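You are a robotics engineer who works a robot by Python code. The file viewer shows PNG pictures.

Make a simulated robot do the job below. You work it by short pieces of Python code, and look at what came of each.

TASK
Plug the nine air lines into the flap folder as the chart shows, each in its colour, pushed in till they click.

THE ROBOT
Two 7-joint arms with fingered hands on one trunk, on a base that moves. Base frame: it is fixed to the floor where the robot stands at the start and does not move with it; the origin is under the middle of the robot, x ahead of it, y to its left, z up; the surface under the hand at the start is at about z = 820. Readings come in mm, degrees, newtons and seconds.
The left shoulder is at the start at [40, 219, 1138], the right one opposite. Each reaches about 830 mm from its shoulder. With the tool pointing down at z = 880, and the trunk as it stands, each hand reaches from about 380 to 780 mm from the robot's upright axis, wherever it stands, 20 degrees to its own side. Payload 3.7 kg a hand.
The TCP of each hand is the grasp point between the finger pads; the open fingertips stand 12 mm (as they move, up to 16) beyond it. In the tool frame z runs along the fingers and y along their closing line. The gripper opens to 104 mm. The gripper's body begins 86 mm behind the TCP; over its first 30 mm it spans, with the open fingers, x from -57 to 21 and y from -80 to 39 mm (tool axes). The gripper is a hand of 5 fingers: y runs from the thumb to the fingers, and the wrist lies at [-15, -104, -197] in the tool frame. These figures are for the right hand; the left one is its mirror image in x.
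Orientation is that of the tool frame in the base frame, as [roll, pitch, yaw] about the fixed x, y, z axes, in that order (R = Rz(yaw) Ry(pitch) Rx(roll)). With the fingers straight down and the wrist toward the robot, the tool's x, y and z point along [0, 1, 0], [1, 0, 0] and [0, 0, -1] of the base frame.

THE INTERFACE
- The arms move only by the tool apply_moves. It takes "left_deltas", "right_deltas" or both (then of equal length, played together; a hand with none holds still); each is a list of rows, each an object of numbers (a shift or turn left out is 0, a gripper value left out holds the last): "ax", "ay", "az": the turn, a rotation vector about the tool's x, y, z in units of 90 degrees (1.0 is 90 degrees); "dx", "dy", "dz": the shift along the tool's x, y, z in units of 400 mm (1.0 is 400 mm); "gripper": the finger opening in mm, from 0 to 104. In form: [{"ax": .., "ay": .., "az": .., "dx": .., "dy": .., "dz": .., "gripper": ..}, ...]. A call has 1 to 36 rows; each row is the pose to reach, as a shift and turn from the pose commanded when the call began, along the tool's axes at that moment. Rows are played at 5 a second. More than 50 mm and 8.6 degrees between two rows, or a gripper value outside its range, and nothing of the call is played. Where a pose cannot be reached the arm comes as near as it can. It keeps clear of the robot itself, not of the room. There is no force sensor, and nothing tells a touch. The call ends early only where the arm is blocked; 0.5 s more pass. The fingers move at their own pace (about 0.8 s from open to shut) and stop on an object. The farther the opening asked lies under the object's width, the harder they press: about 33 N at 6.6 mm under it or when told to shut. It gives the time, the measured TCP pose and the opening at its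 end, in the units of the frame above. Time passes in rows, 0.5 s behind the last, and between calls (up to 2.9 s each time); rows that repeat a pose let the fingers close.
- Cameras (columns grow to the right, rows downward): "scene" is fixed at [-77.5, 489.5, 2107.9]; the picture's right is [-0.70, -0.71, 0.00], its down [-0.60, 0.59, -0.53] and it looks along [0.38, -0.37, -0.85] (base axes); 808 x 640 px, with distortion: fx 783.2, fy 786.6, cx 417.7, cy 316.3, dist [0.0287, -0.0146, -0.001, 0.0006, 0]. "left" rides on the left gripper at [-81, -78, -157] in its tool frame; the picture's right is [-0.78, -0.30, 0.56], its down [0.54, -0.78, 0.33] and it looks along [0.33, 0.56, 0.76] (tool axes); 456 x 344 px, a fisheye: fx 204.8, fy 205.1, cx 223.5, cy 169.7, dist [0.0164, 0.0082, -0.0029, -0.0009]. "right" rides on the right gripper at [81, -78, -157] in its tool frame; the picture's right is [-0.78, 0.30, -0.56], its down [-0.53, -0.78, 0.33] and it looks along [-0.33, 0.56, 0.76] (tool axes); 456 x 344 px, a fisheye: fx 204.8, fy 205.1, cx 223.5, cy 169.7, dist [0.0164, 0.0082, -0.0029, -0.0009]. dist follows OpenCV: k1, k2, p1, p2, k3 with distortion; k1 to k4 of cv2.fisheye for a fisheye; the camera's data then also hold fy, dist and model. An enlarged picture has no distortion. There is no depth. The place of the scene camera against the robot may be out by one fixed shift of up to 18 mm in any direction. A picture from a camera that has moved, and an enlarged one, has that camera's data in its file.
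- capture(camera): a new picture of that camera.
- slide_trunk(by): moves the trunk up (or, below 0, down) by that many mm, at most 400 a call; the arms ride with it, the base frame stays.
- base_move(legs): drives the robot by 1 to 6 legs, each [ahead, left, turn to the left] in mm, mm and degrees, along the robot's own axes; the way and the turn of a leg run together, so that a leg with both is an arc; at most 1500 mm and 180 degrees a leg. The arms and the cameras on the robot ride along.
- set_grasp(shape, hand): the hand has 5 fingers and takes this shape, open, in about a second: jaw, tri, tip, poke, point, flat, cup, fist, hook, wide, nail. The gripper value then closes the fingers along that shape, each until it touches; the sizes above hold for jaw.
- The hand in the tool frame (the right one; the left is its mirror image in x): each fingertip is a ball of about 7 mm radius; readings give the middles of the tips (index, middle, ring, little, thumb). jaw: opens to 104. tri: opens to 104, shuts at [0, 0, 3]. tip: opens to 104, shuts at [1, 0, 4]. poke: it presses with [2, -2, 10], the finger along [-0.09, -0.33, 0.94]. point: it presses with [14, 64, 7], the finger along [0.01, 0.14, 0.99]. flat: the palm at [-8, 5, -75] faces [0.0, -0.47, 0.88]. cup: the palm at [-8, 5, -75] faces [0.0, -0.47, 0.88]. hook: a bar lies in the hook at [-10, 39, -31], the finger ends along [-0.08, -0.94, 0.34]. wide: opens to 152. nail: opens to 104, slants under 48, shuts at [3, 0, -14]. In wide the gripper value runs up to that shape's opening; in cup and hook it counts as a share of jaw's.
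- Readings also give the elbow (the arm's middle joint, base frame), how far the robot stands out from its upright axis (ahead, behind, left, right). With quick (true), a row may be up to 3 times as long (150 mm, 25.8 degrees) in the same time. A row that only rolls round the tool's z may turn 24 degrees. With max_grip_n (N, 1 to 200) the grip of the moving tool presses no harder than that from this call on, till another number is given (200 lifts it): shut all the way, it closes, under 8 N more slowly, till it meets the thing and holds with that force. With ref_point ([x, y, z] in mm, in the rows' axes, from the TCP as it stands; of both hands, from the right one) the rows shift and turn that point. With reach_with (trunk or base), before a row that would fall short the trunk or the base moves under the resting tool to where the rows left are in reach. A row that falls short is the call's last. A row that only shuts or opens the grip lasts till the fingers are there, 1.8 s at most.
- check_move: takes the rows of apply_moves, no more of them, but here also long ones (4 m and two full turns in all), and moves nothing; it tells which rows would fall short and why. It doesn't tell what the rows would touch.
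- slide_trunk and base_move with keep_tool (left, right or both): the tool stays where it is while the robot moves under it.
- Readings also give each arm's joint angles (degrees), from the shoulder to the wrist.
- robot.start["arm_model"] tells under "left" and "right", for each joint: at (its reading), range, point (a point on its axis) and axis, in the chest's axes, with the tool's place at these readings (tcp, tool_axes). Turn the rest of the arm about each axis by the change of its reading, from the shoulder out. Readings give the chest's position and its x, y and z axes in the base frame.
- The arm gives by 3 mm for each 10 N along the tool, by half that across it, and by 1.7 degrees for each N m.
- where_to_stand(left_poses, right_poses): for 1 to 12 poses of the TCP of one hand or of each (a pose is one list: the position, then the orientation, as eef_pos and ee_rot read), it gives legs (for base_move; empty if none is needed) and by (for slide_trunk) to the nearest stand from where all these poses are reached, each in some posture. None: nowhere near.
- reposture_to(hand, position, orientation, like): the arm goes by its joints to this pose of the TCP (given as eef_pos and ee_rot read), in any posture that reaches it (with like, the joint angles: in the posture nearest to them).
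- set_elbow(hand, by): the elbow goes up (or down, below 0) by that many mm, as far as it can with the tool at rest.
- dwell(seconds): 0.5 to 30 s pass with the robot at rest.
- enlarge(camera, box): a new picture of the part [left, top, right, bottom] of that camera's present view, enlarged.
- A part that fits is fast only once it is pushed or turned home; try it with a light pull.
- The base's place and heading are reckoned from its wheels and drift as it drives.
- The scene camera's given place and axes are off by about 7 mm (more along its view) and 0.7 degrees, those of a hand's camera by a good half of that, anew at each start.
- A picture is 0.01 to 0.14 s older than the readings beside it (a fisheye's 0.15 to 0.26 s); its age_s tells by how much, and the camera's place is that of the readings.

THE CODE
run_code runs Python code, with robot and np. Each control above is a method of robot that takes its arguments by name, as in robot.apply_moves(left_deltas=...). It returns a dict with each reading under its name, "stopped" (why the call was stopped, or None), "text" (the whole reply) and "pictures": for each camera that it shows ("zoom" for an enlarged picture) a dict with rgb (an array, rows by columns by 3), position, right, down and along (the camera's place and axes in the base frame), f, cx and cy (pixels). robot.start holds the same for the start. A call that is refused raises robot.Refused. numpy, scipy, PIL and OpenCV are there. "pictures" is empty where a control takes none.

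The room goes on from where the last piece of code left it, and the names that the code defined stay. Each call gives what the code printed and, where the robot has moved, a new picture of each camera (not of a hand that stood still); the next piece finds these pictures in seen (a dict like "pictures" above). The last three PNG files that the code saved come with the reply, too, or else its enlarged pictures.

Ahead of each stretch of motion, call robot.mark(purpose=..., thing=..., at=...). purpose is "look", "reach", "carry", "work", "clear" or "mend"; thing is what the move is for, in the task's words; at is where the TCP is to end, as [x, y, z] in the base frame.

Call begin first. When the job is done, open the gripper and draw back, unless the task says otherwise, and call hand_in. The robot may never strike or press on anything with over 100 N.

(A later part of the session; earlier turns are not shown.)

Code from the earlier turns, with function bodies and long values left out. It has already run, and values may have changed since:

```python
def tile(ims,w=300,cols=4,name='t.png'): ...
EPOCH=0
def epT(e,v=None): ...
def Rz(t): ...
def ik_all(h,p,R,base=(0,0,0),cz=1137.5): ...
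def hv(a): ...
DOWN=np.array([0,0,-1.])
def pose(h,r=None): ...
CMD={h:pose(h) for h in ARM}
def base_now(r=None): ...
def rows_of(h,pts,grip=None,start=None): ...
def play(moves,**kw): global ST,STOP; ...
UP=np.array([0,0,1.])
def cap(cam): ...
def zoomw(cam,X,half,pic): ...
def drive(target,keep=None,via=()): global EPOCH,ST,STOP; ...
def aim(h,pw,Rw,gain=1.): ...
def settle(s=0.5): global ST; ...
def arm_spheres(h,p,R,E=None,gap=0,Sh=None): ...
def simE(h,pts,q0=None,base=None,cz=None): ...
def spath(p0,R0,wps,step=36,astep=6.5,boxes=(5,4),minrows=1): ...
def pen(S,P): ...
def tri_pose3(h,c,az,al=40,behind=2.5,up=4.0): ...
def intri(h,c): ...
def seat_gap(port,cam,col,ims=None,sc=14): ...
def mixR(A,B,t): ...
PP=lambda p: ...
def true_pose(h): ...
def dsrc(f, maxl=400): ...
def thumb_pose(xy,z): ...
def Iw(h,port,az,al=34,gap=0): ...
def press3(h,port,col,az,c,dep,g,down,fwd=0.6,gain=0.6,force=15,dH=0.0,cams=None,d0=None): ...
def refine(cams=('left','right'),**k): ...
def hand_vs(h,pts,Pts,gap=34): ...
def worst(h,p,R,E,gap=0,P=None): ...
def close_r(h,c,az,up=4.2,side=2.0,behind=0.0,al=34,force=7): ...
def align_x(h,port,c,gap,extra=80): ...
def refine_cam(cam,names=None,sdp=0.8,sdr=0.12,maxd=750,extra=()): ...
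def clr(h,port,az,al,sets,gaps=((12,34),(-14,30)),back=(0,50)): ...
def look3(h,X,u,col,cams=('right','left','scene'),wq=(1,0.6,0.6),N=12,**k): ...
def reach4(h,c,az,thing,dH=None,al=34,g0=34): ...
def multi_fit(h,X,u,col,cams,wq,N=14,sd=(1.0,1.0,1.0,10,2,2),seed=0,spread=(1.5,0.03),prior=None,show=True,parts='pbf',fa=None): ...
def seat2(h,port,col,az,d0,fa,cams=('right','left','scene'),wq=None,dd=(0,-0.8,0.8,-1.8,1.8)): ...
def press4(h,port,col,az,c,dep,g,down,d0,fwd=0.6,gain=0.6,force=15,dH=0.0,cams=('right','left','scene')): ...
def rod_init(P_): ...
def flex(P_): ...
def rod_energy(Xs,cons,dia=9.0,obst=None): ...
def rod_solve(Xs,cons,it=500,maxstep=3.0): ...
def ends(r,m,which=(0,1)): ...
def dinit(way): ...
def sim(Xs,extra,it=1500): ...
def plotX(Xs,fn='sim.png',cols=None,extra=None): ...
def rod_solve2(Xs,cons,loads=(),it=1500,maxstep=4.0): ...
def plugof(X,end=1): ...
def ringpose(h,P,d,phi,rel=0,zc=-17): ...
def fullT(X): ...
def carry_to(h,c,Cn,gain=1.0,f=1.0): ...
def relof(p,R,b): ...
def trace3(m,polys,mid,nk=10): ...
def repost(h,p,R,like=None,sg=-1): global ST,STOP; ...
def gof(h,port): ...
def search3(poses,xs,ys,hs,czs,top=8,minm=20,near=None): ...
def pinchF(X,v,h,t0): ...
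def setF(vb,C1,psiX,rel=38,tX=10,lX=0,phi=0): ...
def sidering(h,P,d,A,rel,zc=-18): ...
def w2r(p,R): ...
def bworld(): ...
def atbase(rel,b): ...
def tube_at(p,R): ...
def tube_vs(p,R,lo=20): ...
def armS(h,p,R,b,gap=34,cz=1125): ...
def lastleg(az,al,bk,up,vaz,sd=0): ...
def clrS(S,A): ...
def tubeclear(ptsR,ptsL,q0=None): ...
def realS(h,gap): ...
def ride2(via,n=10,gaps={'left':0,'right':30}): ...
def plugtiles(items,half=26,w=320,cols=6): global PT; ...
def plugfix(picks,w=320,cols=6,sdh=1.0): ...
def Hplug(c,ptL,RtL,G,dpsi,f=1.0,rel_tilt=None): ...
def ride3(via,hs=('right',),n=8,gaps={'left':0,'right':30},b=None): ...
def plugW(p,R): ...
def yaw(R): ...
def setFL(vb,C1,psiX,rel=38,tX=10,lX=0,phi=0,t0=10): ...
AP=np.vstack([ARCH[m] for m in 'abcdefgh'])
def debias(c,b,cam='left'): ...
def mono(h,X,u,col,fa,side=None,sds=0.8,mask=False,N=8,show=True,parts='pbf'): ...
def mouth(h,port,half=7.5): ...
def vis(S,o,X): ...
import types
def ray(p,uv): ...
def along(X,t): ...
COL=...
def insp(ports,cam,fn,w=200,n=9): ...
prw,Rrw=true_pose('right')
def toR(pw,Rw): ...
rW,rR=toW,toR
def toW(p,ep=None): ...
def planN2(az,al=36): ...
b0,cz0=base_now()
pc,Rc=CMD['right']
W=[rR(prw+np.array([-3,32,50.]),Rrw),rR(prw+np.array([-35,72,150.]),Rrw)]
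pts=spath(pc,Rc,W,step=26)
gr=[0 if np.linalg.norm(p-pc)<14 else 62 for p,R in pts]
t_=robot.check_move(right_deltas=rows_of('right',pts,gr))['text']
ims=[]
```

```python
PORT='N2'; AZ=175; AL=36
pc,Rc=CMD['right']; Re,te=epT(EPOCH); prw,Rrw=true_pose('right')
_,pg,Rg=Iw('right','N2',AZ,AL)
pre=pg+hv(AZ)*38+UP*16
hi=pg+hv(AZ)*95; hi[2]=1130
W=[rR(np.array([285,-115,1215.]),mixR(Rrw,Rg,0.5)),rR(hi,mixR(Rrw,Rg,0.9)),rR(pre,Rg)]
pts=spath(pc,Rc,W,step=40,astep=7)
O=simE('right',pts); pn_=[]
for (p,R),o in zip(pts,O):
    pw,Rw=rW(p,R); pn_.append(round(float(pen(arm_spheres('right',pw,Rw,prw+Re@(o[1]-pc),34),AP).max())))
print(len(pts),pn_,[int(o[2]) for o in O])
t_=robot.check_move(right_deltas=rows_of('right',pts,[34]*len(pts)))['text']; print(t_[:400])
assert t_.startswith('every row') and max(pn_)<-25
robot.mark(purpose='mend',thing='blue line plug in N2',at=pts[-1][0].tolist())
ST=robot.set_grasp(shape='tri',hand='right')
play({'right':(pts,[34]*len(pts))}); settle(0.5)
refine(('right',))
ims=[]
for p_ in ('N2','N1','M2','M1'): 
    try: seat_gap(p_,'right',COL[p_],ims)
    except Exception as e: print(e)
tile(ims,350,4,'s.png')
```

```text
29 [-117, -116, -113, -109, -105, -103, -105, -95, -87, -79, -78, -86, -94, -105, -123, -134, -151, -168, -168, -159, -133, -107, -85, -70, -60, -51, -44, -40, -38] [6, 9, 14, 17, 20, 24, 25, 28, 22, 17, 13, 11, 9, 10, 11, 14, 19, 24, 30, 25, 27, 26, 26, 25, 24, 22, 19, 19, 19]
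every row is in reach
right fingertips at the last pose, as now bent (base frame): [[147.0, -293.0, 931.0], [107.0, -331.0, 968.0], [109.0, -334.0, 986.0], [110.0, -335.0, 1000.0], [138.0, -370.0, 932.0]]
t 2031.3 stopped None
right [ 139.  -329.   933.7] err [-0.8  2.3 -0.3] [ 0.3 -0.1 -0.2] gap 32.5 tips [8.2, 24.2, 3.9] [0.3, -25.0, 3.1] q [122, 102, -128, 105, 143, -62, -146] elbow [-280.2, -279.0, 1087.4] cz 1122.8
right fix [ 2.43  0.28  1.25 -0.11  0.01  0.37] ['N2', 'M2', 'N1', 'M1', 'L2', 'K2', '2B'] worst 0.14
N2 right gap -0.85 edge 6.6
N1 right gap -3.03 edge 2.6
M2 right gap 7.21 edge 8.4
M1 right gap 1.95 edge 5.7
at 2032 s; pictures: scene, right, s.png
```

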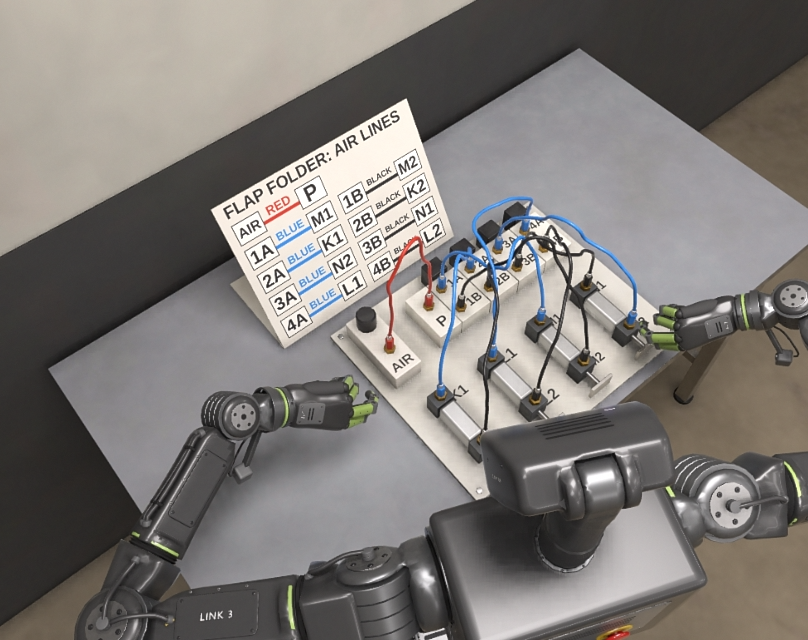

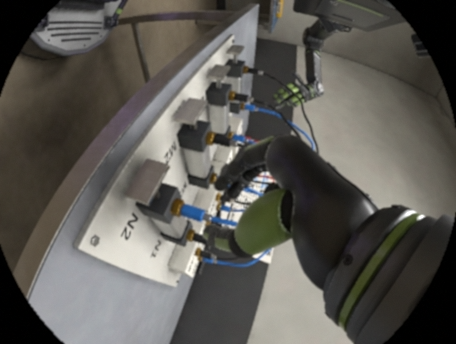

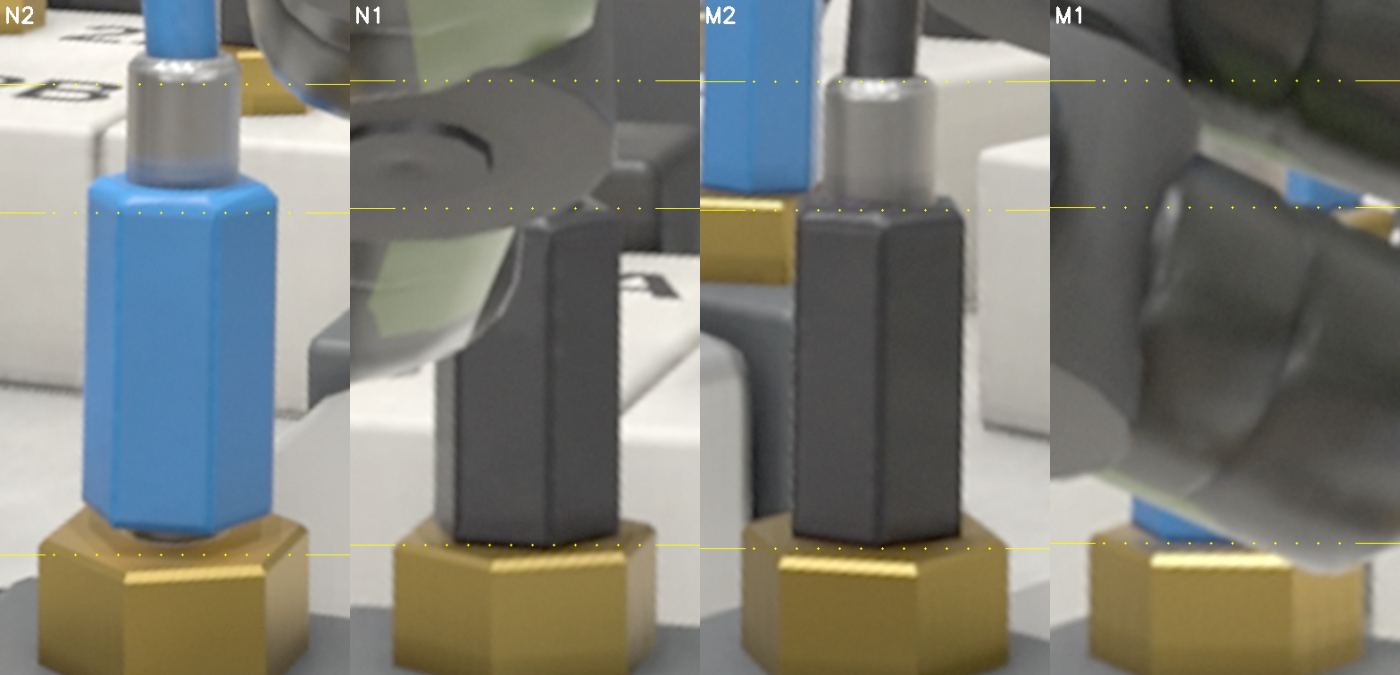

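```python
cN=(PP('N2')+UP*(27-12.3),DOWN.copy())
pw,Rw=tri_pose3('right',(cN[0]+Rg[:,1]*1.6,DOWN),AZ,AL,0.4,4.6)
t=aim('right',pw,Rw)
pts=spath(*CMD['right'],[t],step=14,boxes=(3,2))
robot.mark(purpose='mend',thing='blue line plug in N2',at=t[0].tolist())
play({'right':(pts,[30]*len(pts))}); settle(0.5)
BE=pose('right')[0]-CMD['right'][0]
c,dep,g=seat2('right','N2','blue',AZ,12.3,0,cams=('right','scene'),dd=(0,-0.8,0.8))
```

```text
t 2033.6 stopped None
right [ 177.6 -329.9  904.1] err [-0.5  1.2 -0.6] [ 0.1 -0.  -0.1] gap 31.0 tips [8.4, 21.6, 4.4] [-0.8, -22.4, 3.1] q [120, 92, -136, 101, 152, -53, -155] elbow [-240.8, -303.7, 1114.7] cz 1122.8
right fix [ 3.66 -0.21  1.99 -0.04  0.09  0.32] ['N2', 'M2', 'N1', 'L2', '4B', 'K2', 'K1'] worst 0.31
scene no ports; last fix kept
N2 depth 12.7 lean fwd -2.4 side 0.1 flat 1 score 1.20 | grip fwd -0.0 side 1.2 up 19.6 alt [(1.2, np.float64(12.7)), (1.2, np.float64(12.7)), (1.2, np.float64(12.7)), (1.2, np.float64(12.7)), (1.2, np.float64(12.7))]
lag [0. 0. 0.]
axis ahead of the grip 0.9, sideways -1.2, grip above centre 5.3, alpha 33.6 beta 0.2 | tips (up,fwd,side) [[-2.3, -5.7, 23.1], [12.7, 3.6, 23.1], [6.2, -1.7, -20.9]]
at 2034 s; pictures: scene, right, t.png
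```

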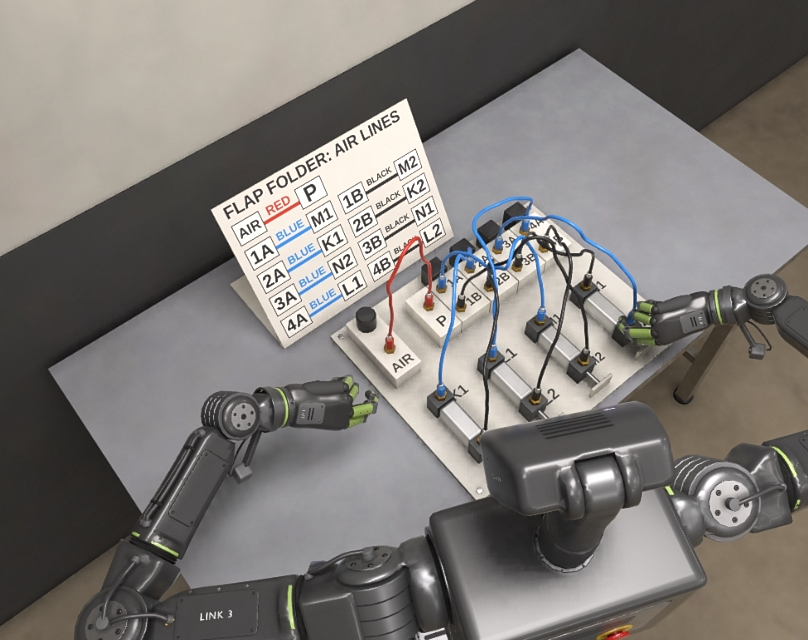

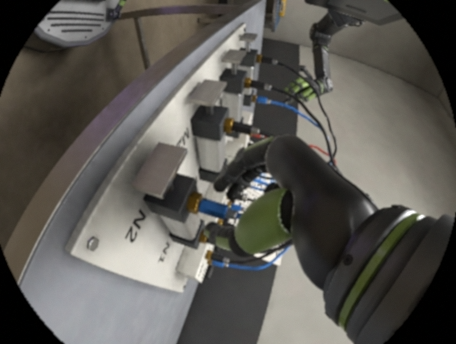

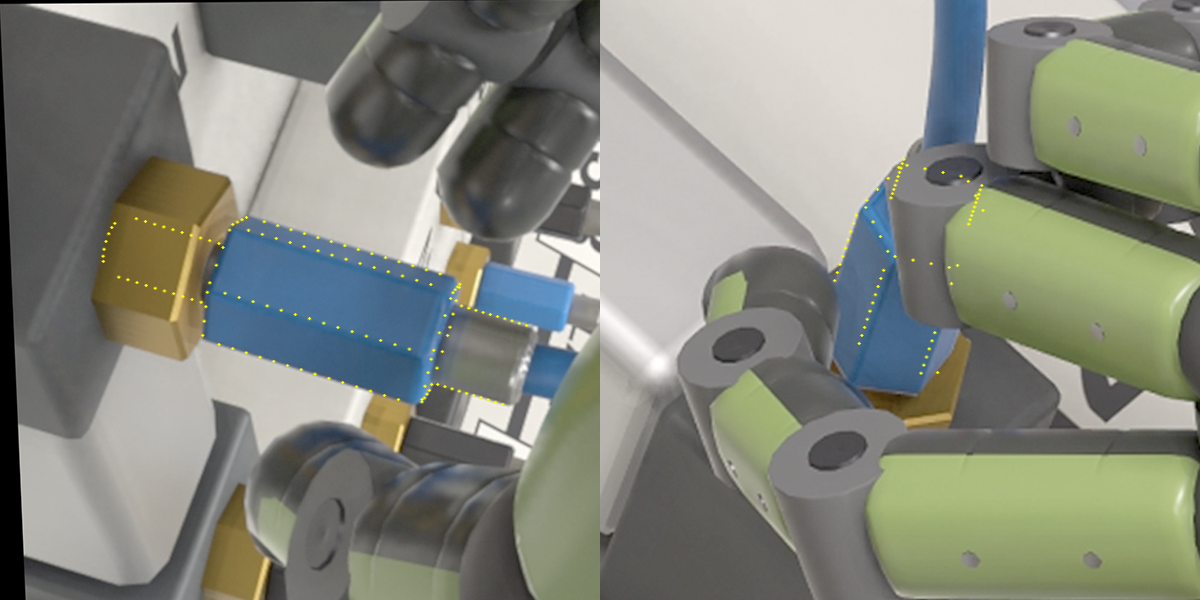

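```python
pc,Rc=CMD['right']
robot.mark(purpose='work',thing='press the plug home in N2',at=(pc-UP*12).tolist())
play({'right':([(pc-UP*1.0,Rc),(pc-UP*1.0,Rc)],[30,0])},max_grip_n=12)
c=(c[0],DOWN.copy())+tuple(c[2:])
c,dep,g=press4('right','N2','blue',AZ,c,dep,g,down=10.5,d0=14.2,fwd=2.4,gain=0.0,force=24,dH=0,cams=('right',))
ims=[]
for p_ in ('N2','M2'): seat_gap(p_,'right',COL[p_],ims)
tile(ims,350,4,'s.png')
```

```text
t 2035.6 stopped None
right [ 177.7 -329.5  902.1] err [-0.4  1.6 -1.6] [ 0.1 -0.  -0.1] gap 11.1 tips [8.6, 9.9, 5.0] [0.5, -16.8, 3.0] q [120, 92, -136, 101, 152, -53, -156] elbow [-244.2, -306.8, 1113.5] cz 1122.8
nudge [0. 0. 0.] down 10.5
t 2037.0 stopped None
right [ 177.8 -328.   899.2] err [-2.7  3.4  6. ] [ 0.  -0.5  0.2] gap 8.8 tips [7.9, 8.4, 3.9] [-2.1, -14.8, 2.0] q [119, 91, -137, 100, 155, -52, -158] elbow [-236.8, -308.1, 1119.0] cz 1121.9
right fix [2.59 0.42 2.91 0.01 0.04 0.26] ['N2', 'M2', 'N1', 'L2', '4B', 'K1'] worst 0.15
N2 depth 14.0 lean fwd -2.3 side -1.3 flat 2 score 1.24 | grip fwd 0.8 side 2.6 up 14.8 alt [(1.24, np.float64(14.0)), (1.24, np.float64(14.0)), (1.24, np.float64(14.0)), (1.24, np.float64(14.0)), (1.24, np.float64(14.0))]
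lag [-2.1  2.   6.5]
axis ahead of the grip 0.0, sideways -2.0, grip above centre 1.8, alpha 33.2 beta -1.2 | tips (up,fwd,side) [[-4.9, -4.9, 10.8], [9.9, 2.7, 11.7], [2.9, -0.9, -11.4]]
N2 right gap 7.87 edge 13.0
M2 right gap 6.90 edge 8.2
at 2038 s; pictures: scene, right, t.png, s.png
```

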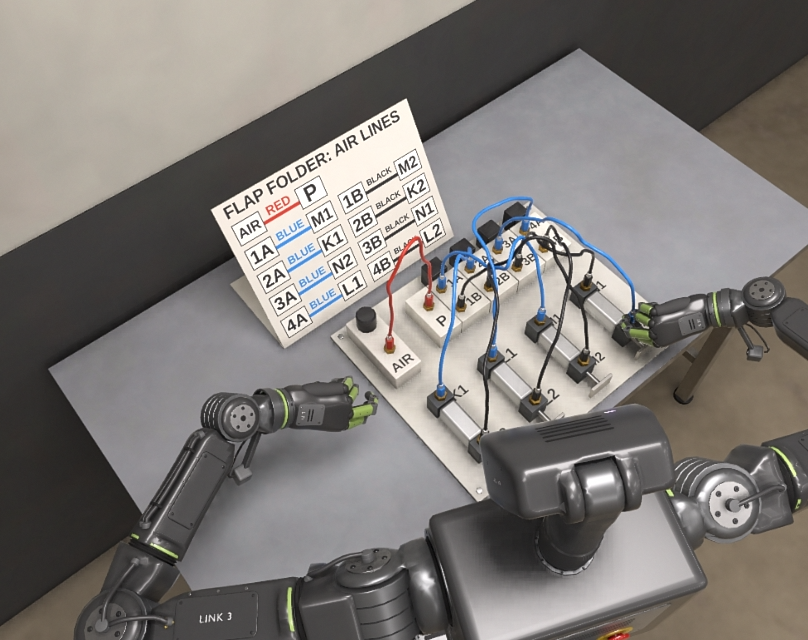

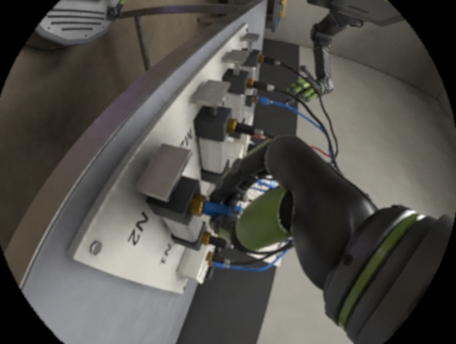

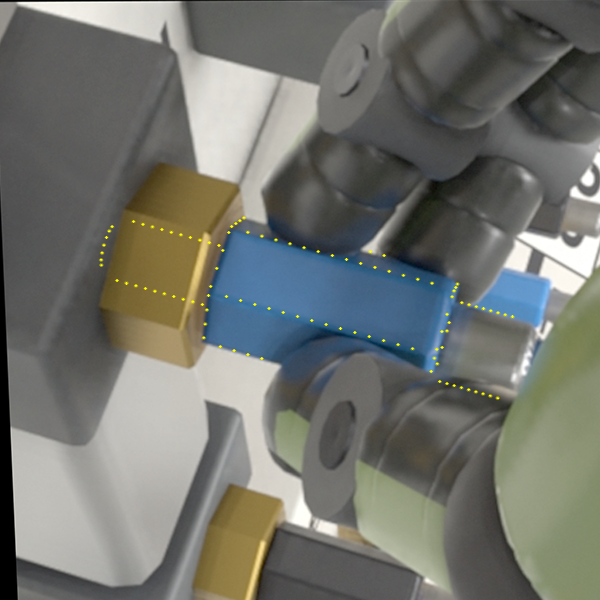

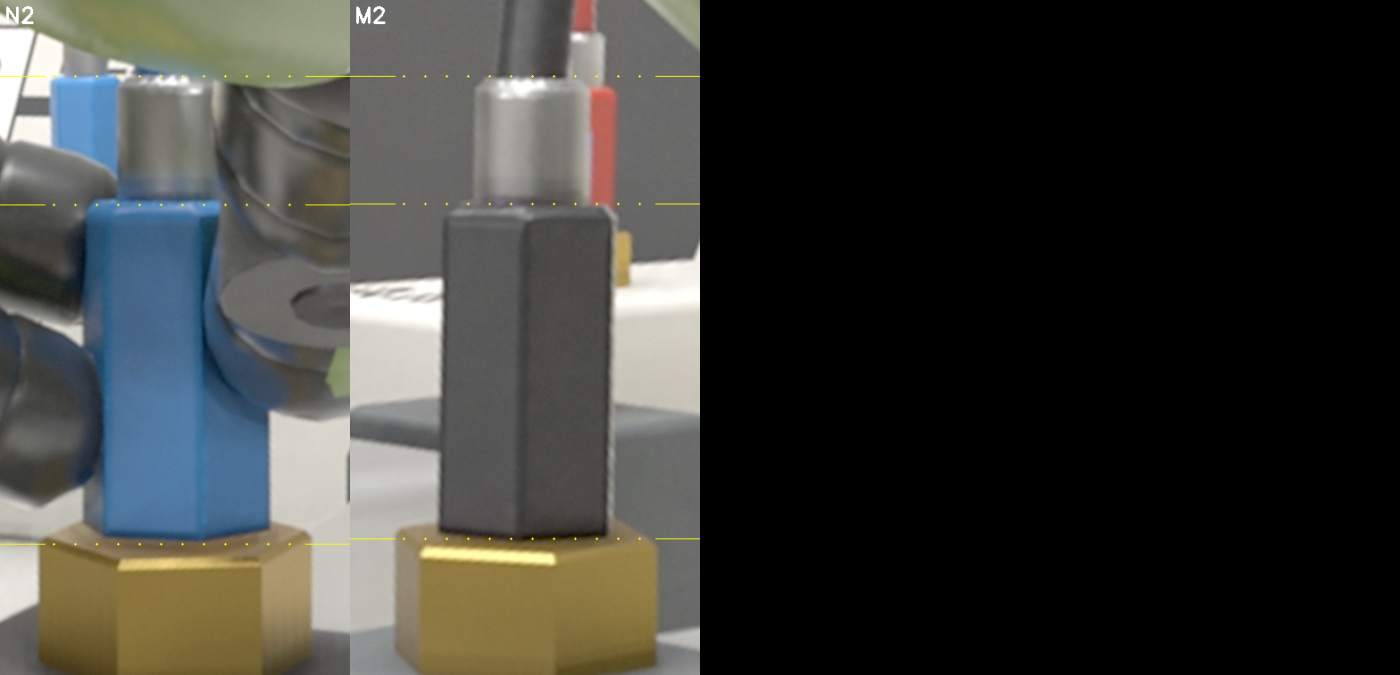

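```python
c=(c[0],DOWN.copy())+tuple(c[2:])
c,dep,g=press4('right','N2','blue',AZ,c,dep,g,down=3.8,d0=14.4,fwd=0.8,gain=0.0,force=26,dH=0,cams=('right',))
ims=[]
for p_ in ('N2','M2'): seat_gap(p_,'right',COL[p_],ims)
tile(ims,450,2,'s.png')
```

```text
nudge [0. 0. 0.] down 3.8
t 2038.2 stopped None
right [ 178.4 -328.3  898.6] err [-2.9  3.2  9.2] [-0.  -0.7  0.2] gap 9.6 tips [6.2, 8.4, 3.6] [-3.4, -12.7, 1.6] q [118, 90, -137, 100, 155, -52, -159] elbow [-238.1, -310.3, 1114.6] cz 1123.1
right fix [ 3.41 -0.23  1.32 -0.1   0.07  0.16] ['N2', 'M2', 'N1', 'L2', 'K2'] worst 0.19
N2 depth 13.8 lean fwd -2.1 side -0.2 flat 1 score 1.35 | grip fwd 0.2 side 2.2 up 13.5 alt [(1.35, np.float64(13.8)), (1.35, np.float64(13.8)), (1.34, np.float64(13.8)), (1.34, np.float64(13.8)), (1.34, np.float64(13.8))]
lag [-2.3  1.7  9.6]
axis ahead of the grip 0.4, sideways -1.8, grip above centre 0.3, alpha 33.3 beta -0.1 | tips (up,fwd,side) [[-5.0, -4.6, 10.5], [9.1, 3.6, 12.3], [4.1, -1.0, -10.6]]
N2 right gap -2.02 edge 7.9
M2 right gap 6.95 edge 7.9
at 2039 s; pictures: scene, t.png, s.png
```

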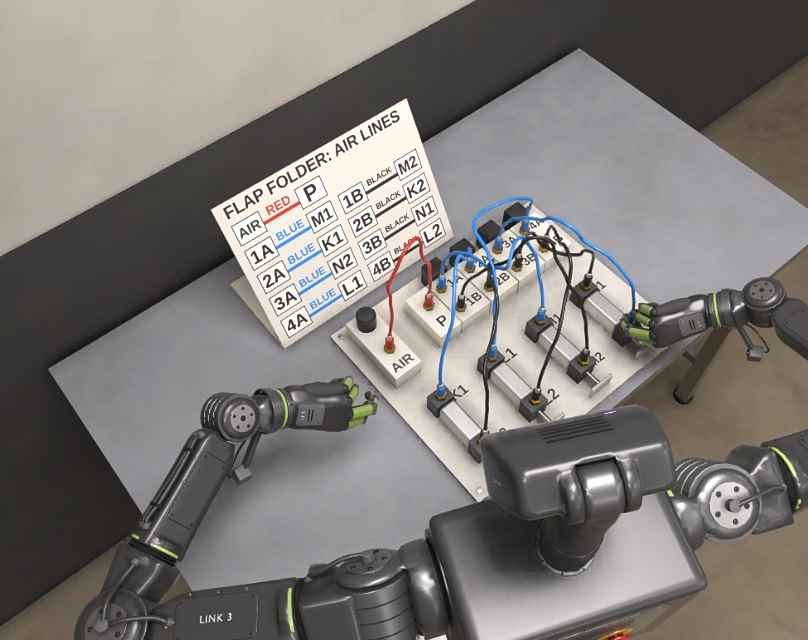

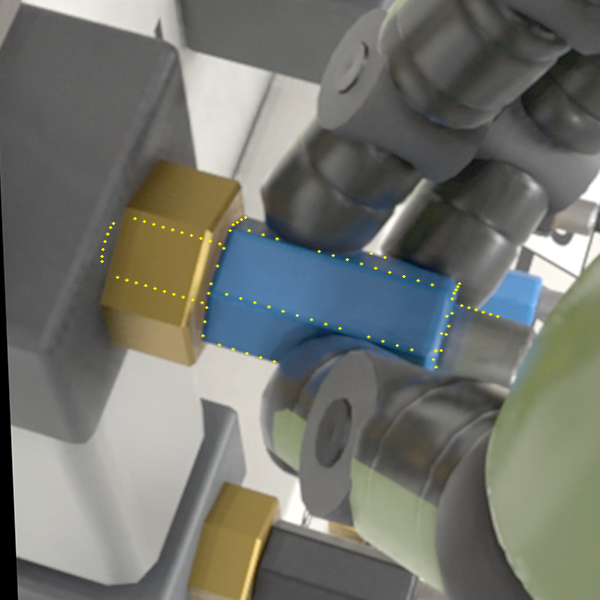

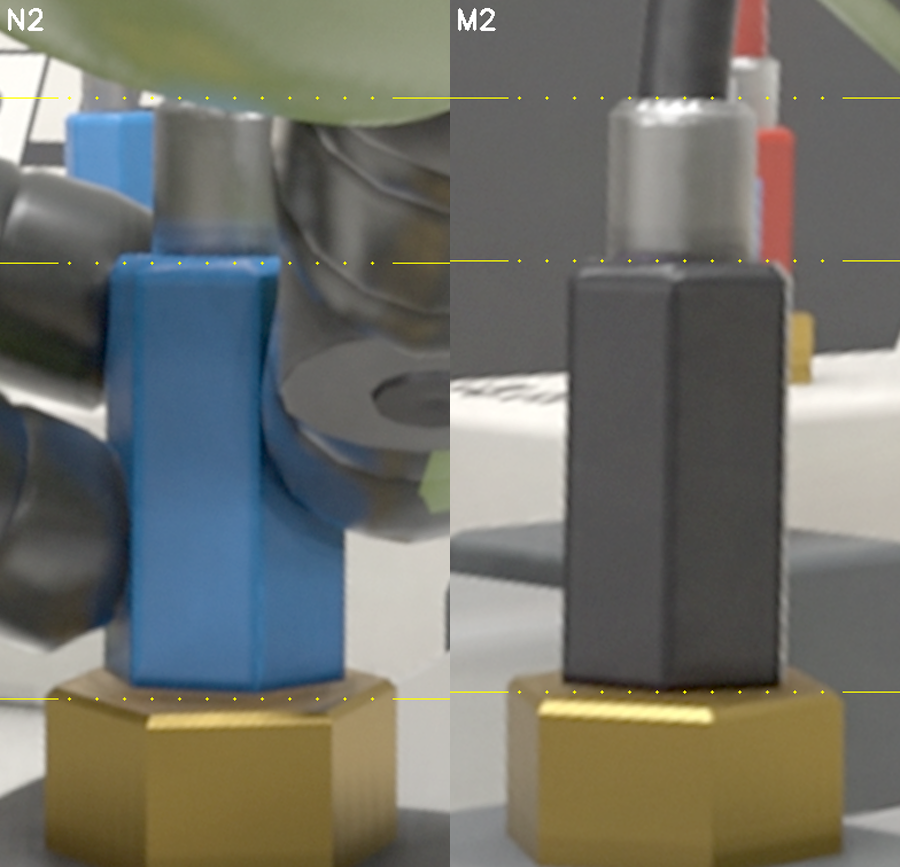

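```python
pc,Rc=CMD['right']
t=pc+np.array([-0.8,1.8,-1.2])
robot.mark(purpose='work',thing='press the plug home in N2',at=t.tolist())
play({'right':([(0.5*(pc+t),Rc),(t,Rc)],0)},max_grip_n=28); settle(0.5)
refine(('right',)); print('lag',(pose('right')[0]-CMD['right'][0]-BE).round(1))
ims=[]
for p_ in ('N2','M2'): seat_gap(p_,'right',COL[p_],ims)
tile(ims,450,2,'s.png')
```

```text
t 2039.6 stopped None
right [ 175.6 -328.4  895.4] err [-4.9  1.3  7.2] [ 0.3 -0.5  0. ] gap 7.7 tips [10.0, 6.0, 2.5] [-5.8, -12.2, 1.3] q [118, 91, -137, 100, 155, -52, -159] elbow [-239.9, -305.6, 1113.8] cz 1123.2
right fix [ 3.63  0.13  2.12 -0.11  0.05  0.28] ['N2', 'M2', 'N1', 'L2', 'K1'] worst 0.19
lag [-4.5 -0.1  7.5]
N2 right gap -2.52 edge 5.6
M2 right gap 6.90 edge 8.7
at 2040 s; pictures: scene, s.png
```

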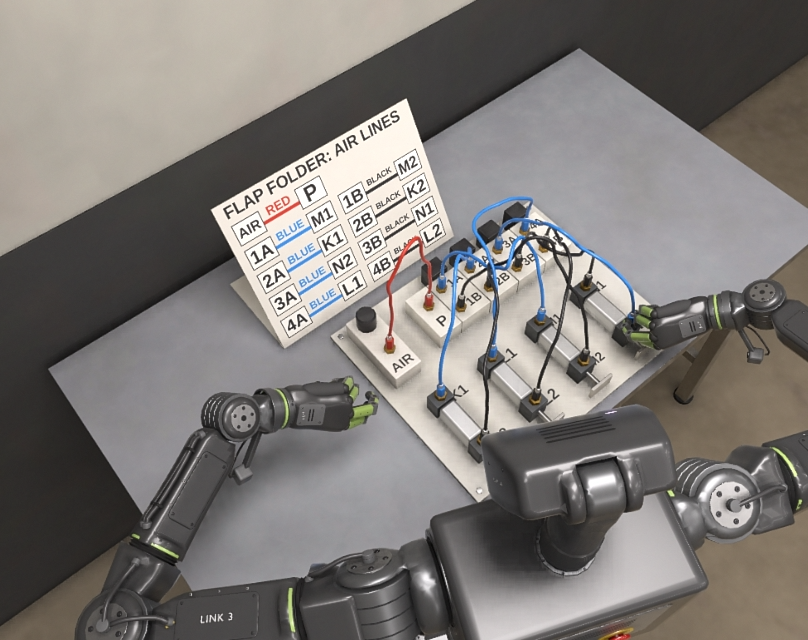

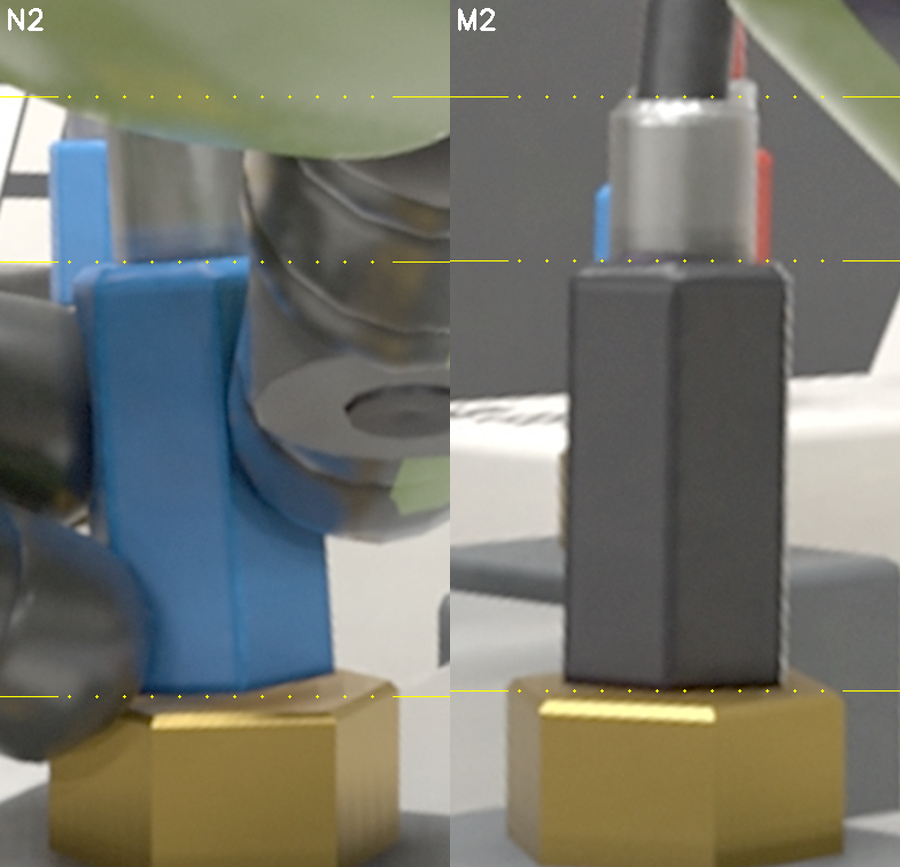

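```python
pc,Rc=CMD['right']; pn=pose('right')[0]-BE
tg=np.array([178.1,-331.1,903.5])
robot.mark(purpose='mend',thing='blue line plug in N2',at=tg.tolist())
play({'right':([(0.5*(pc+pn),Rc),(pn+np.array([0.8,-0.8,0.5]),Rc),(pn+np.array([1.2,-1,1.0]),Rc),(tg,Rc)],[None,None,26,26])}); settle(0.5)
refine(('right',))
ims=[]
for p_ in ('N2','M2','N1'): seat_gap(p_,'right',COL[p_],ims)
tile(ims,450,3,'s.png')
pt,Rt=true_pose('right'); intri('right',(PP('N2')+UP*13,DOWN))
```

```text
t 2042.0 stopped None
right [ 178.  -330.3  903.5] err [-0.1  0.8  0. ] [ 0.1 -0.   0.1] gap 25.9 tips [8.9, 21.0, 4.2] [-0.7, -21.3, 3.4] q [119, 91, -135, 101, 153, -53, -156] elbow [-238.2, -307.9, 1114.3] cz 1122.6
right fix [ 2.22 -1.13  1.61 -0.08  0.03  0.19] ['N2', 'M2', 'N1', 'L2', '4B', 'K1'] worst 0.11
N2 right gap 7.84 edge 8.7
M2 right gap 6.85 edge 9.1
N1 right gap -2.55 edge 0.1
axis ahead of the grip -0.9, sideways -0.4, grip above centre 5.3, alpha 36.0 beta 0.1 | tips (up,fwd,side) [[-2.4, -4.6, 21.7], [11.9, 5.0, 20.4], [5.9, 0.4, -20.6]]
at 2042 s; pictures: scene, right, s.png
```

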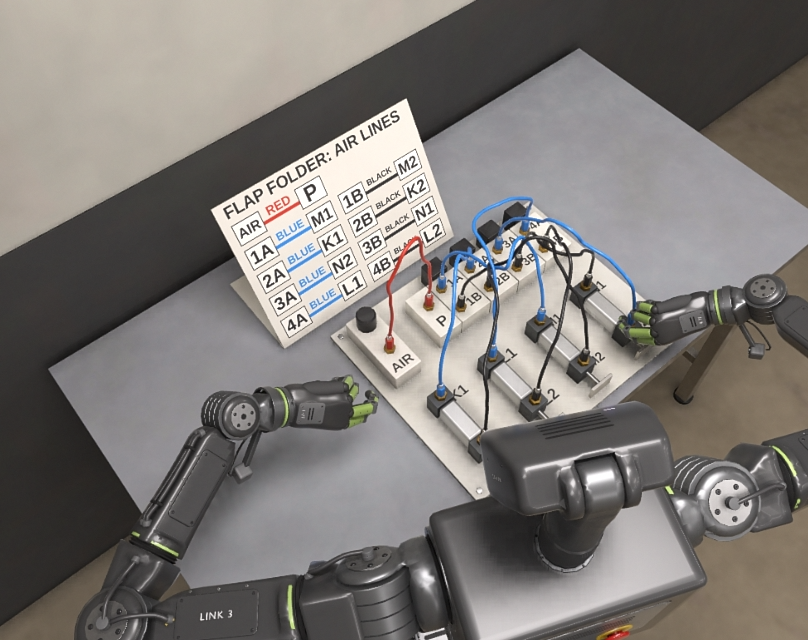

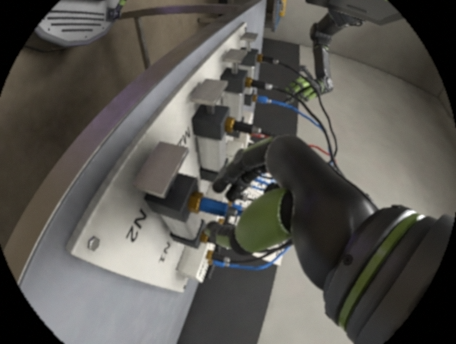

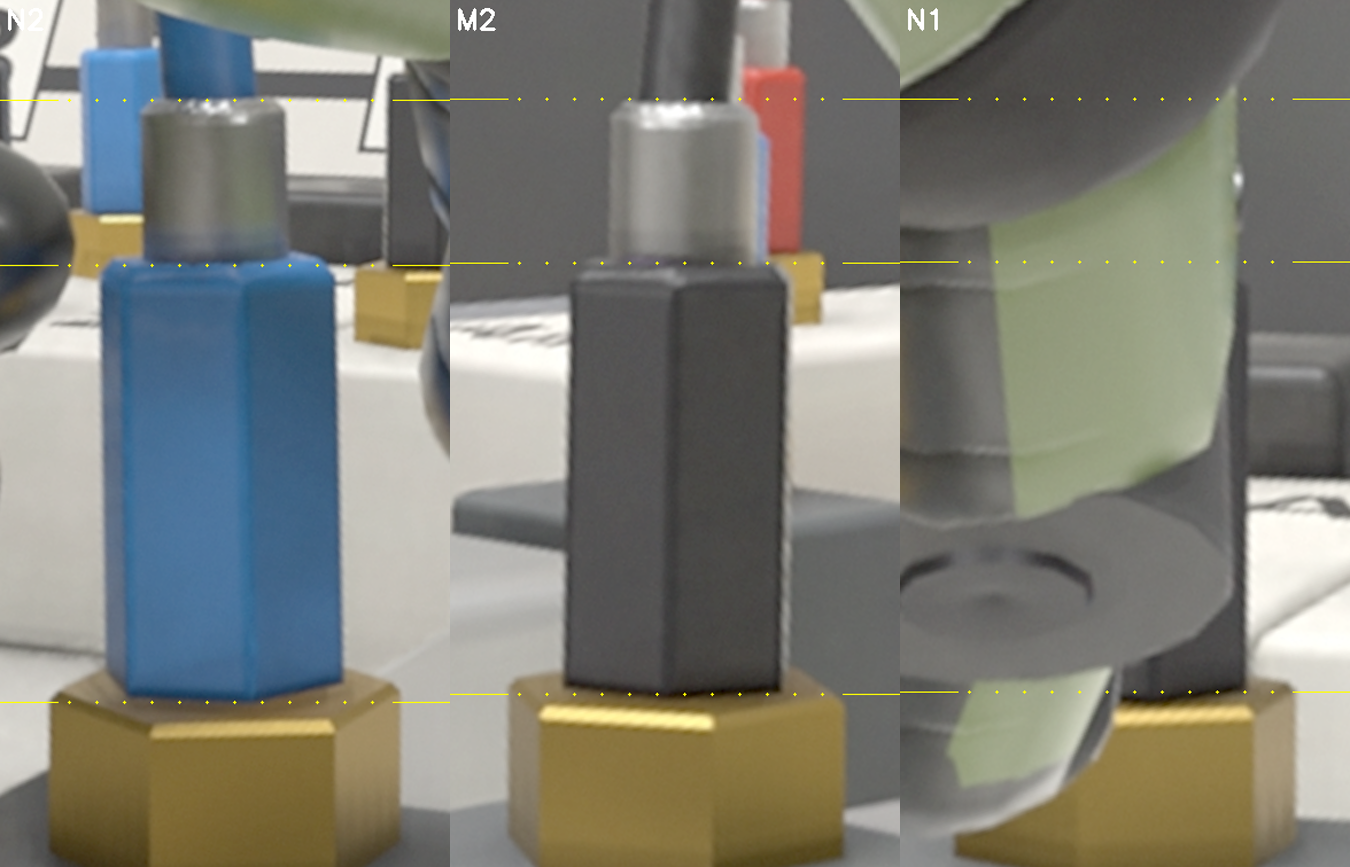

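```python
pc,Rc=CMD['right']
p0=pc+np.array([-1.0,-0.3,-2.0])
robot.mark(purpose='work',thing='light pull on the plug in N2',at=(p0+UP*6).tolist())
play({'right':([(p0,Rc),(p0,Rc)],[26,0])},max_grip_n=20)
play({'right':([(p0+UP*3,Rc),(p0+UP*6,Rc),(p0+UP*6,Rc)],0)})
print('lag',(pose('right')[0]-CMD['right'][0]-BE).round(1))
ims=[]; refine(('right',)); seat_gap('N2','right','blue',ims)
play({'right':([(p0+UP*2,Rc),(p0+UP*2,Rc)],[0,34])}); settle(0.5)
refine(('right',))
for p_ in ('N2','M2'): seat_gap(p_,'right',COL[p_],ims)
tile(ims,450,3,'s.png')
```

```text
t 2043.7 stopped None
right [ 176.5 -330.7  902.6] err [-0.6  0.7  1.1] [ 0.1 -0.   0.1] gap 7.5 tips [9.5, 10.6, 4.1] [-0.1, -11.9, 3.0] q [119, 92, -135, 101, 153, -53, -156] elbow [-245.1, -307.4, 1113.2] cz 1122.5
t 2044.8 stopped None
right [ 177.3 -332.7  905.1] err [ 0.2 -1.3 -2.4] [0.1 0.2 0.1] gap 5.9 tips [8.5, 10.5, 3.4] [2.3, -9.7, 2.7] q [119, 92, -135, 100, 152, -54, -155] elbow [-242.6, -306.9, 1115.0] cz 1122.9
lag [ 0.7 -2.7 -2. ]
right fix [ 2.85  0.51  1.38 -0.1   0.1   0.35] ['N2', 'M2', 'N1', 'L2', '4B', 'K1'] worst 0.24
N2 right gap -1.82 edge 4.8
t 2046.5 stopped None
right [ 177.1 -331.7  902.5] err [ 0.  -0.3 -1. ] [ 0.1 -0.1 -0.1] gap 35.5 tips [9.4, 24.6, 3.8] [0.6, -25.5, 2.3] q [118, 92, -135, 101, 153, -54, -156] elbow [-242.6, -306.9, 1115.0] cz 1122.8
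right fix [ 3.05  0.2   1.89 -0.15  0.06  0.26] ['N2', 'M2', 'L2', '4B', '3B', 'K2'] worst 0.18
N2 right gap -0.09 edge 4.0
M2 right gap 6.91 edge 8.1
at 2047 s; pictures: scene, right, s.png
```

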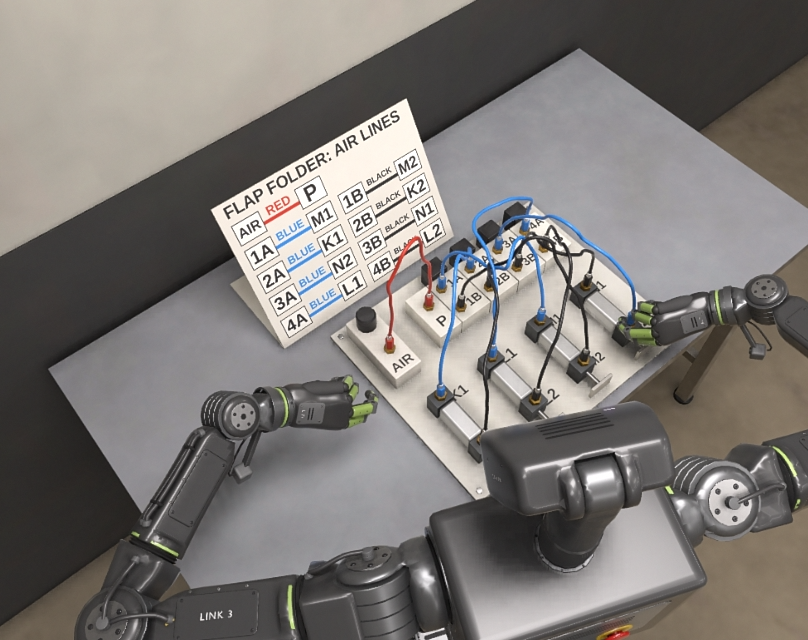

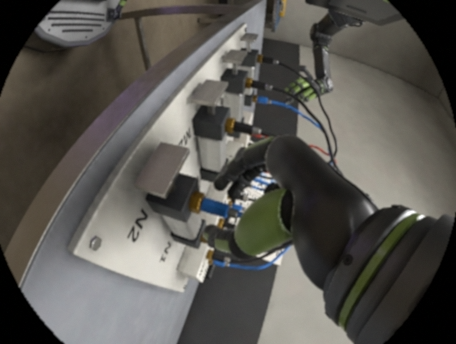

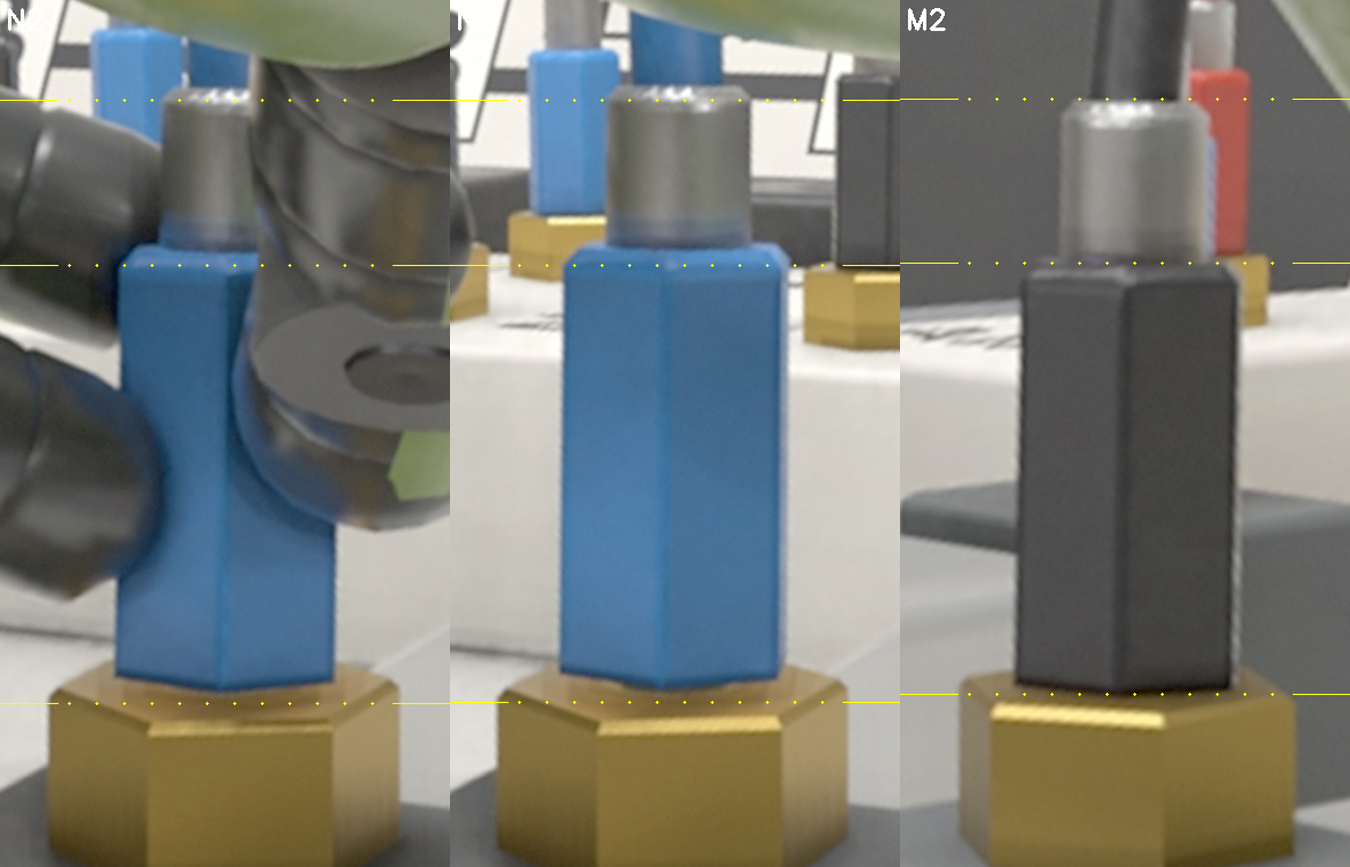

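```python
pc,Rc=CMD['right']
p0=np.array([178.1,-331.0,903.3]); F_=Re.T@(-hv(AZ))
robot.mark(purpose='mend',thing='press the plug home in N2',at=(p0-UP*11).tolist())
play({'right':([(p0,Rc),(p0,Rc)],[26,0])},max_grip_n=12)
pts=[(p0+(-UP*11.5+F_*2.5)*f,Rc) for f in (0.2,0.45,0.7,0.9,1.0)]
play({'right':(pts,0)},max_grip_n=24); settle(0.5)
print('lag',(pose('right')[0]-CMD['right'][0]-BE).round(1))
ims=[]; refine(('right',))
for p_ in ('N2','M2'): seat_gap(p_,'right',COL[p_],ims)
tile(ims,450,2,'s.png')
```

```text
t 2049.1 stopped None
right [ 177.4 -330.1  902.6] err [-0.7  0.9 -0.7] [ 0.1 -0.1  0. ] gap 7.6 tips [8.7, 10.4, 3.5] [-0.1, -11.4, 2.8] q [118, 91, -135, 101, 153, -53, -156] elbow [-240.7, -303.3, 1113.7] cz 1122.8
t 2050.3 stopped None
right [ 178.9 -329.1  900.5] err [-1.7  2.2  8.7] [ 0.1 -0.6  0.2] gap 6.7 tips [6.9, 8.9, 3.0] [-1.1, -11.6, 1.6] q [118, 91, -135, 100, 154, -53, -158] elbow [-241.2, -307.3, 1114.5] cz 1123.2
lag [-1.   1.   9.1]
right fix [ 3.1   0.05  1.67 -0.1   0.07  0.34] ['N2', 'M2', 'N1', 'L2', '4B', 'K1'] worst 0.19
N2 right gap 7.81 edge 11.2
M2 right gap 6.91 edge 7.8
at 2051 s; pictures: scene, right, s.png
```

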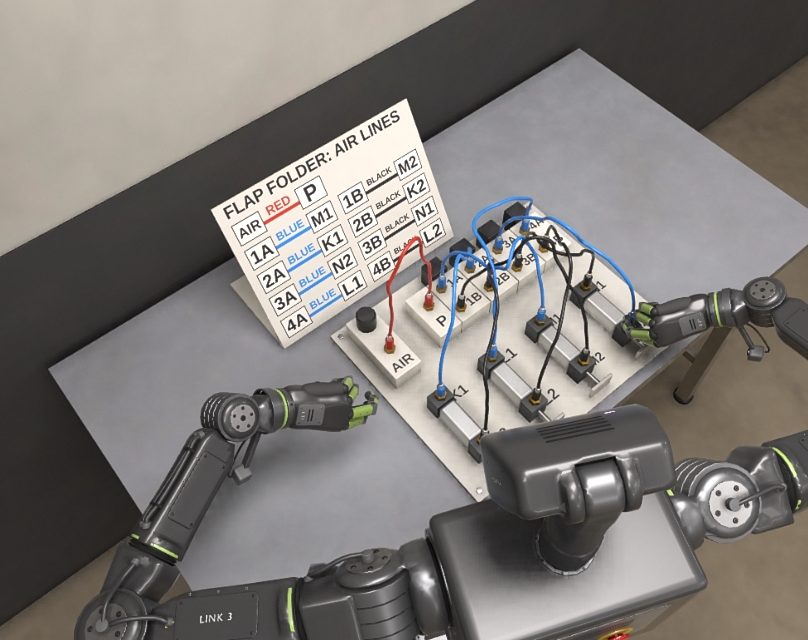

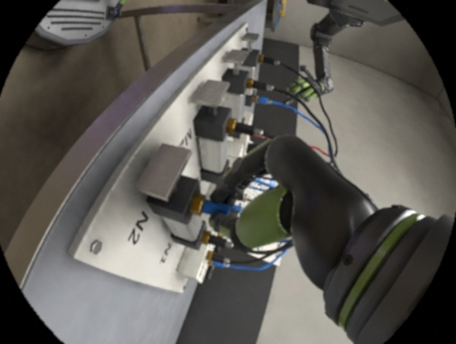

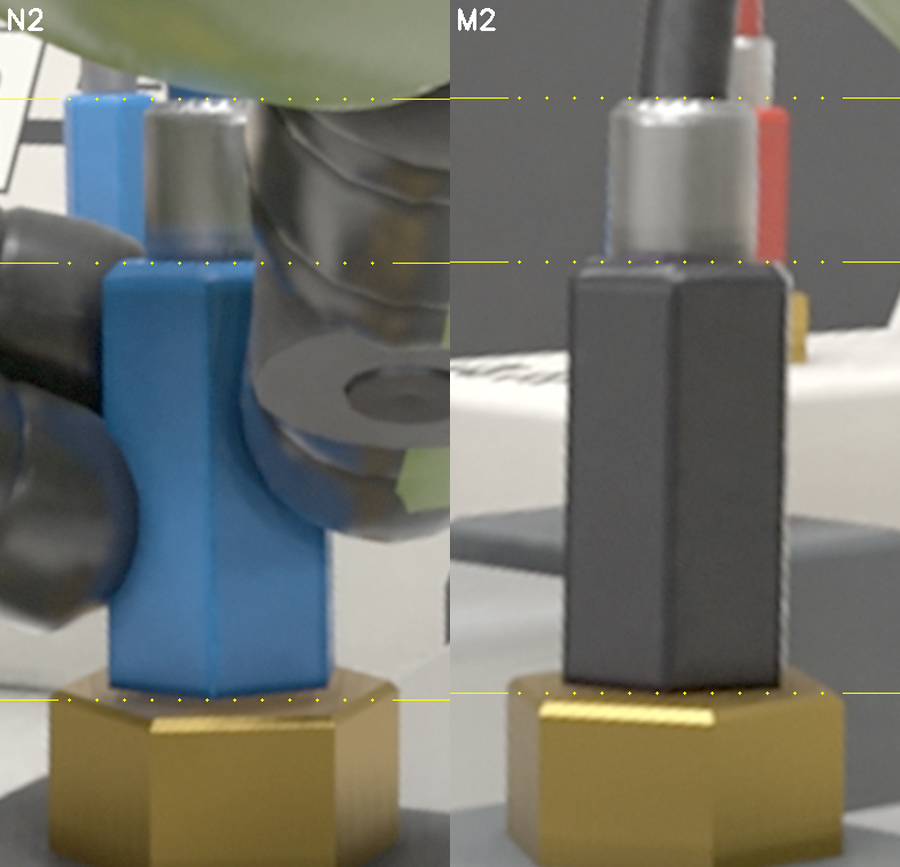

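```python
pc,Rc=CMD['right']; pn=pose('right')[0]-BE
robot.mark(purpose='clear',thing='blue line plug in N2',at=pn.tolist())
play({'right':([(0.5*(pc+pn),Rc),(pn-UP*1.5,Rc),(pn-UP*1.5,Rc),(pn+UP*1,Rc)],[None,None,24,36])}); settle(0.5)
ims=[]; refine(('right',))
for p_ in ('N2','M2','3A','3B'): seat_gap(p_,'right',COL[p_],ims)
tile(ims,400,4,'s.png')
```

```text
t 2052.7 stopped None
right [ 179.2 -330.   902.1] err [-0.4  0.2  0.2] [ 0.1 -0.   0. ] gap 36.6 tips [8.9, 25.2, 4.2] [0.3, -25.9, 2.4] q [118, 91, -134, 101, 153, -53, -156] elbow [-238.1, -306.9, 1114.0] cz 1123.1
right fix [ 2.38 -0.55  1.14 -0.13 -0.06  0.33] ['N2', 'M2', 'L2', '4B', 'K1'] worst 0.15
N2 right gap 7.80 edge 13.0
M2 right gap 6.82 edge 8.1
3A right gap -1.34 edge 6.6
3B right gap -1.60 edge 7.5
at 2053 s; pictures: scene, right, s.png
```

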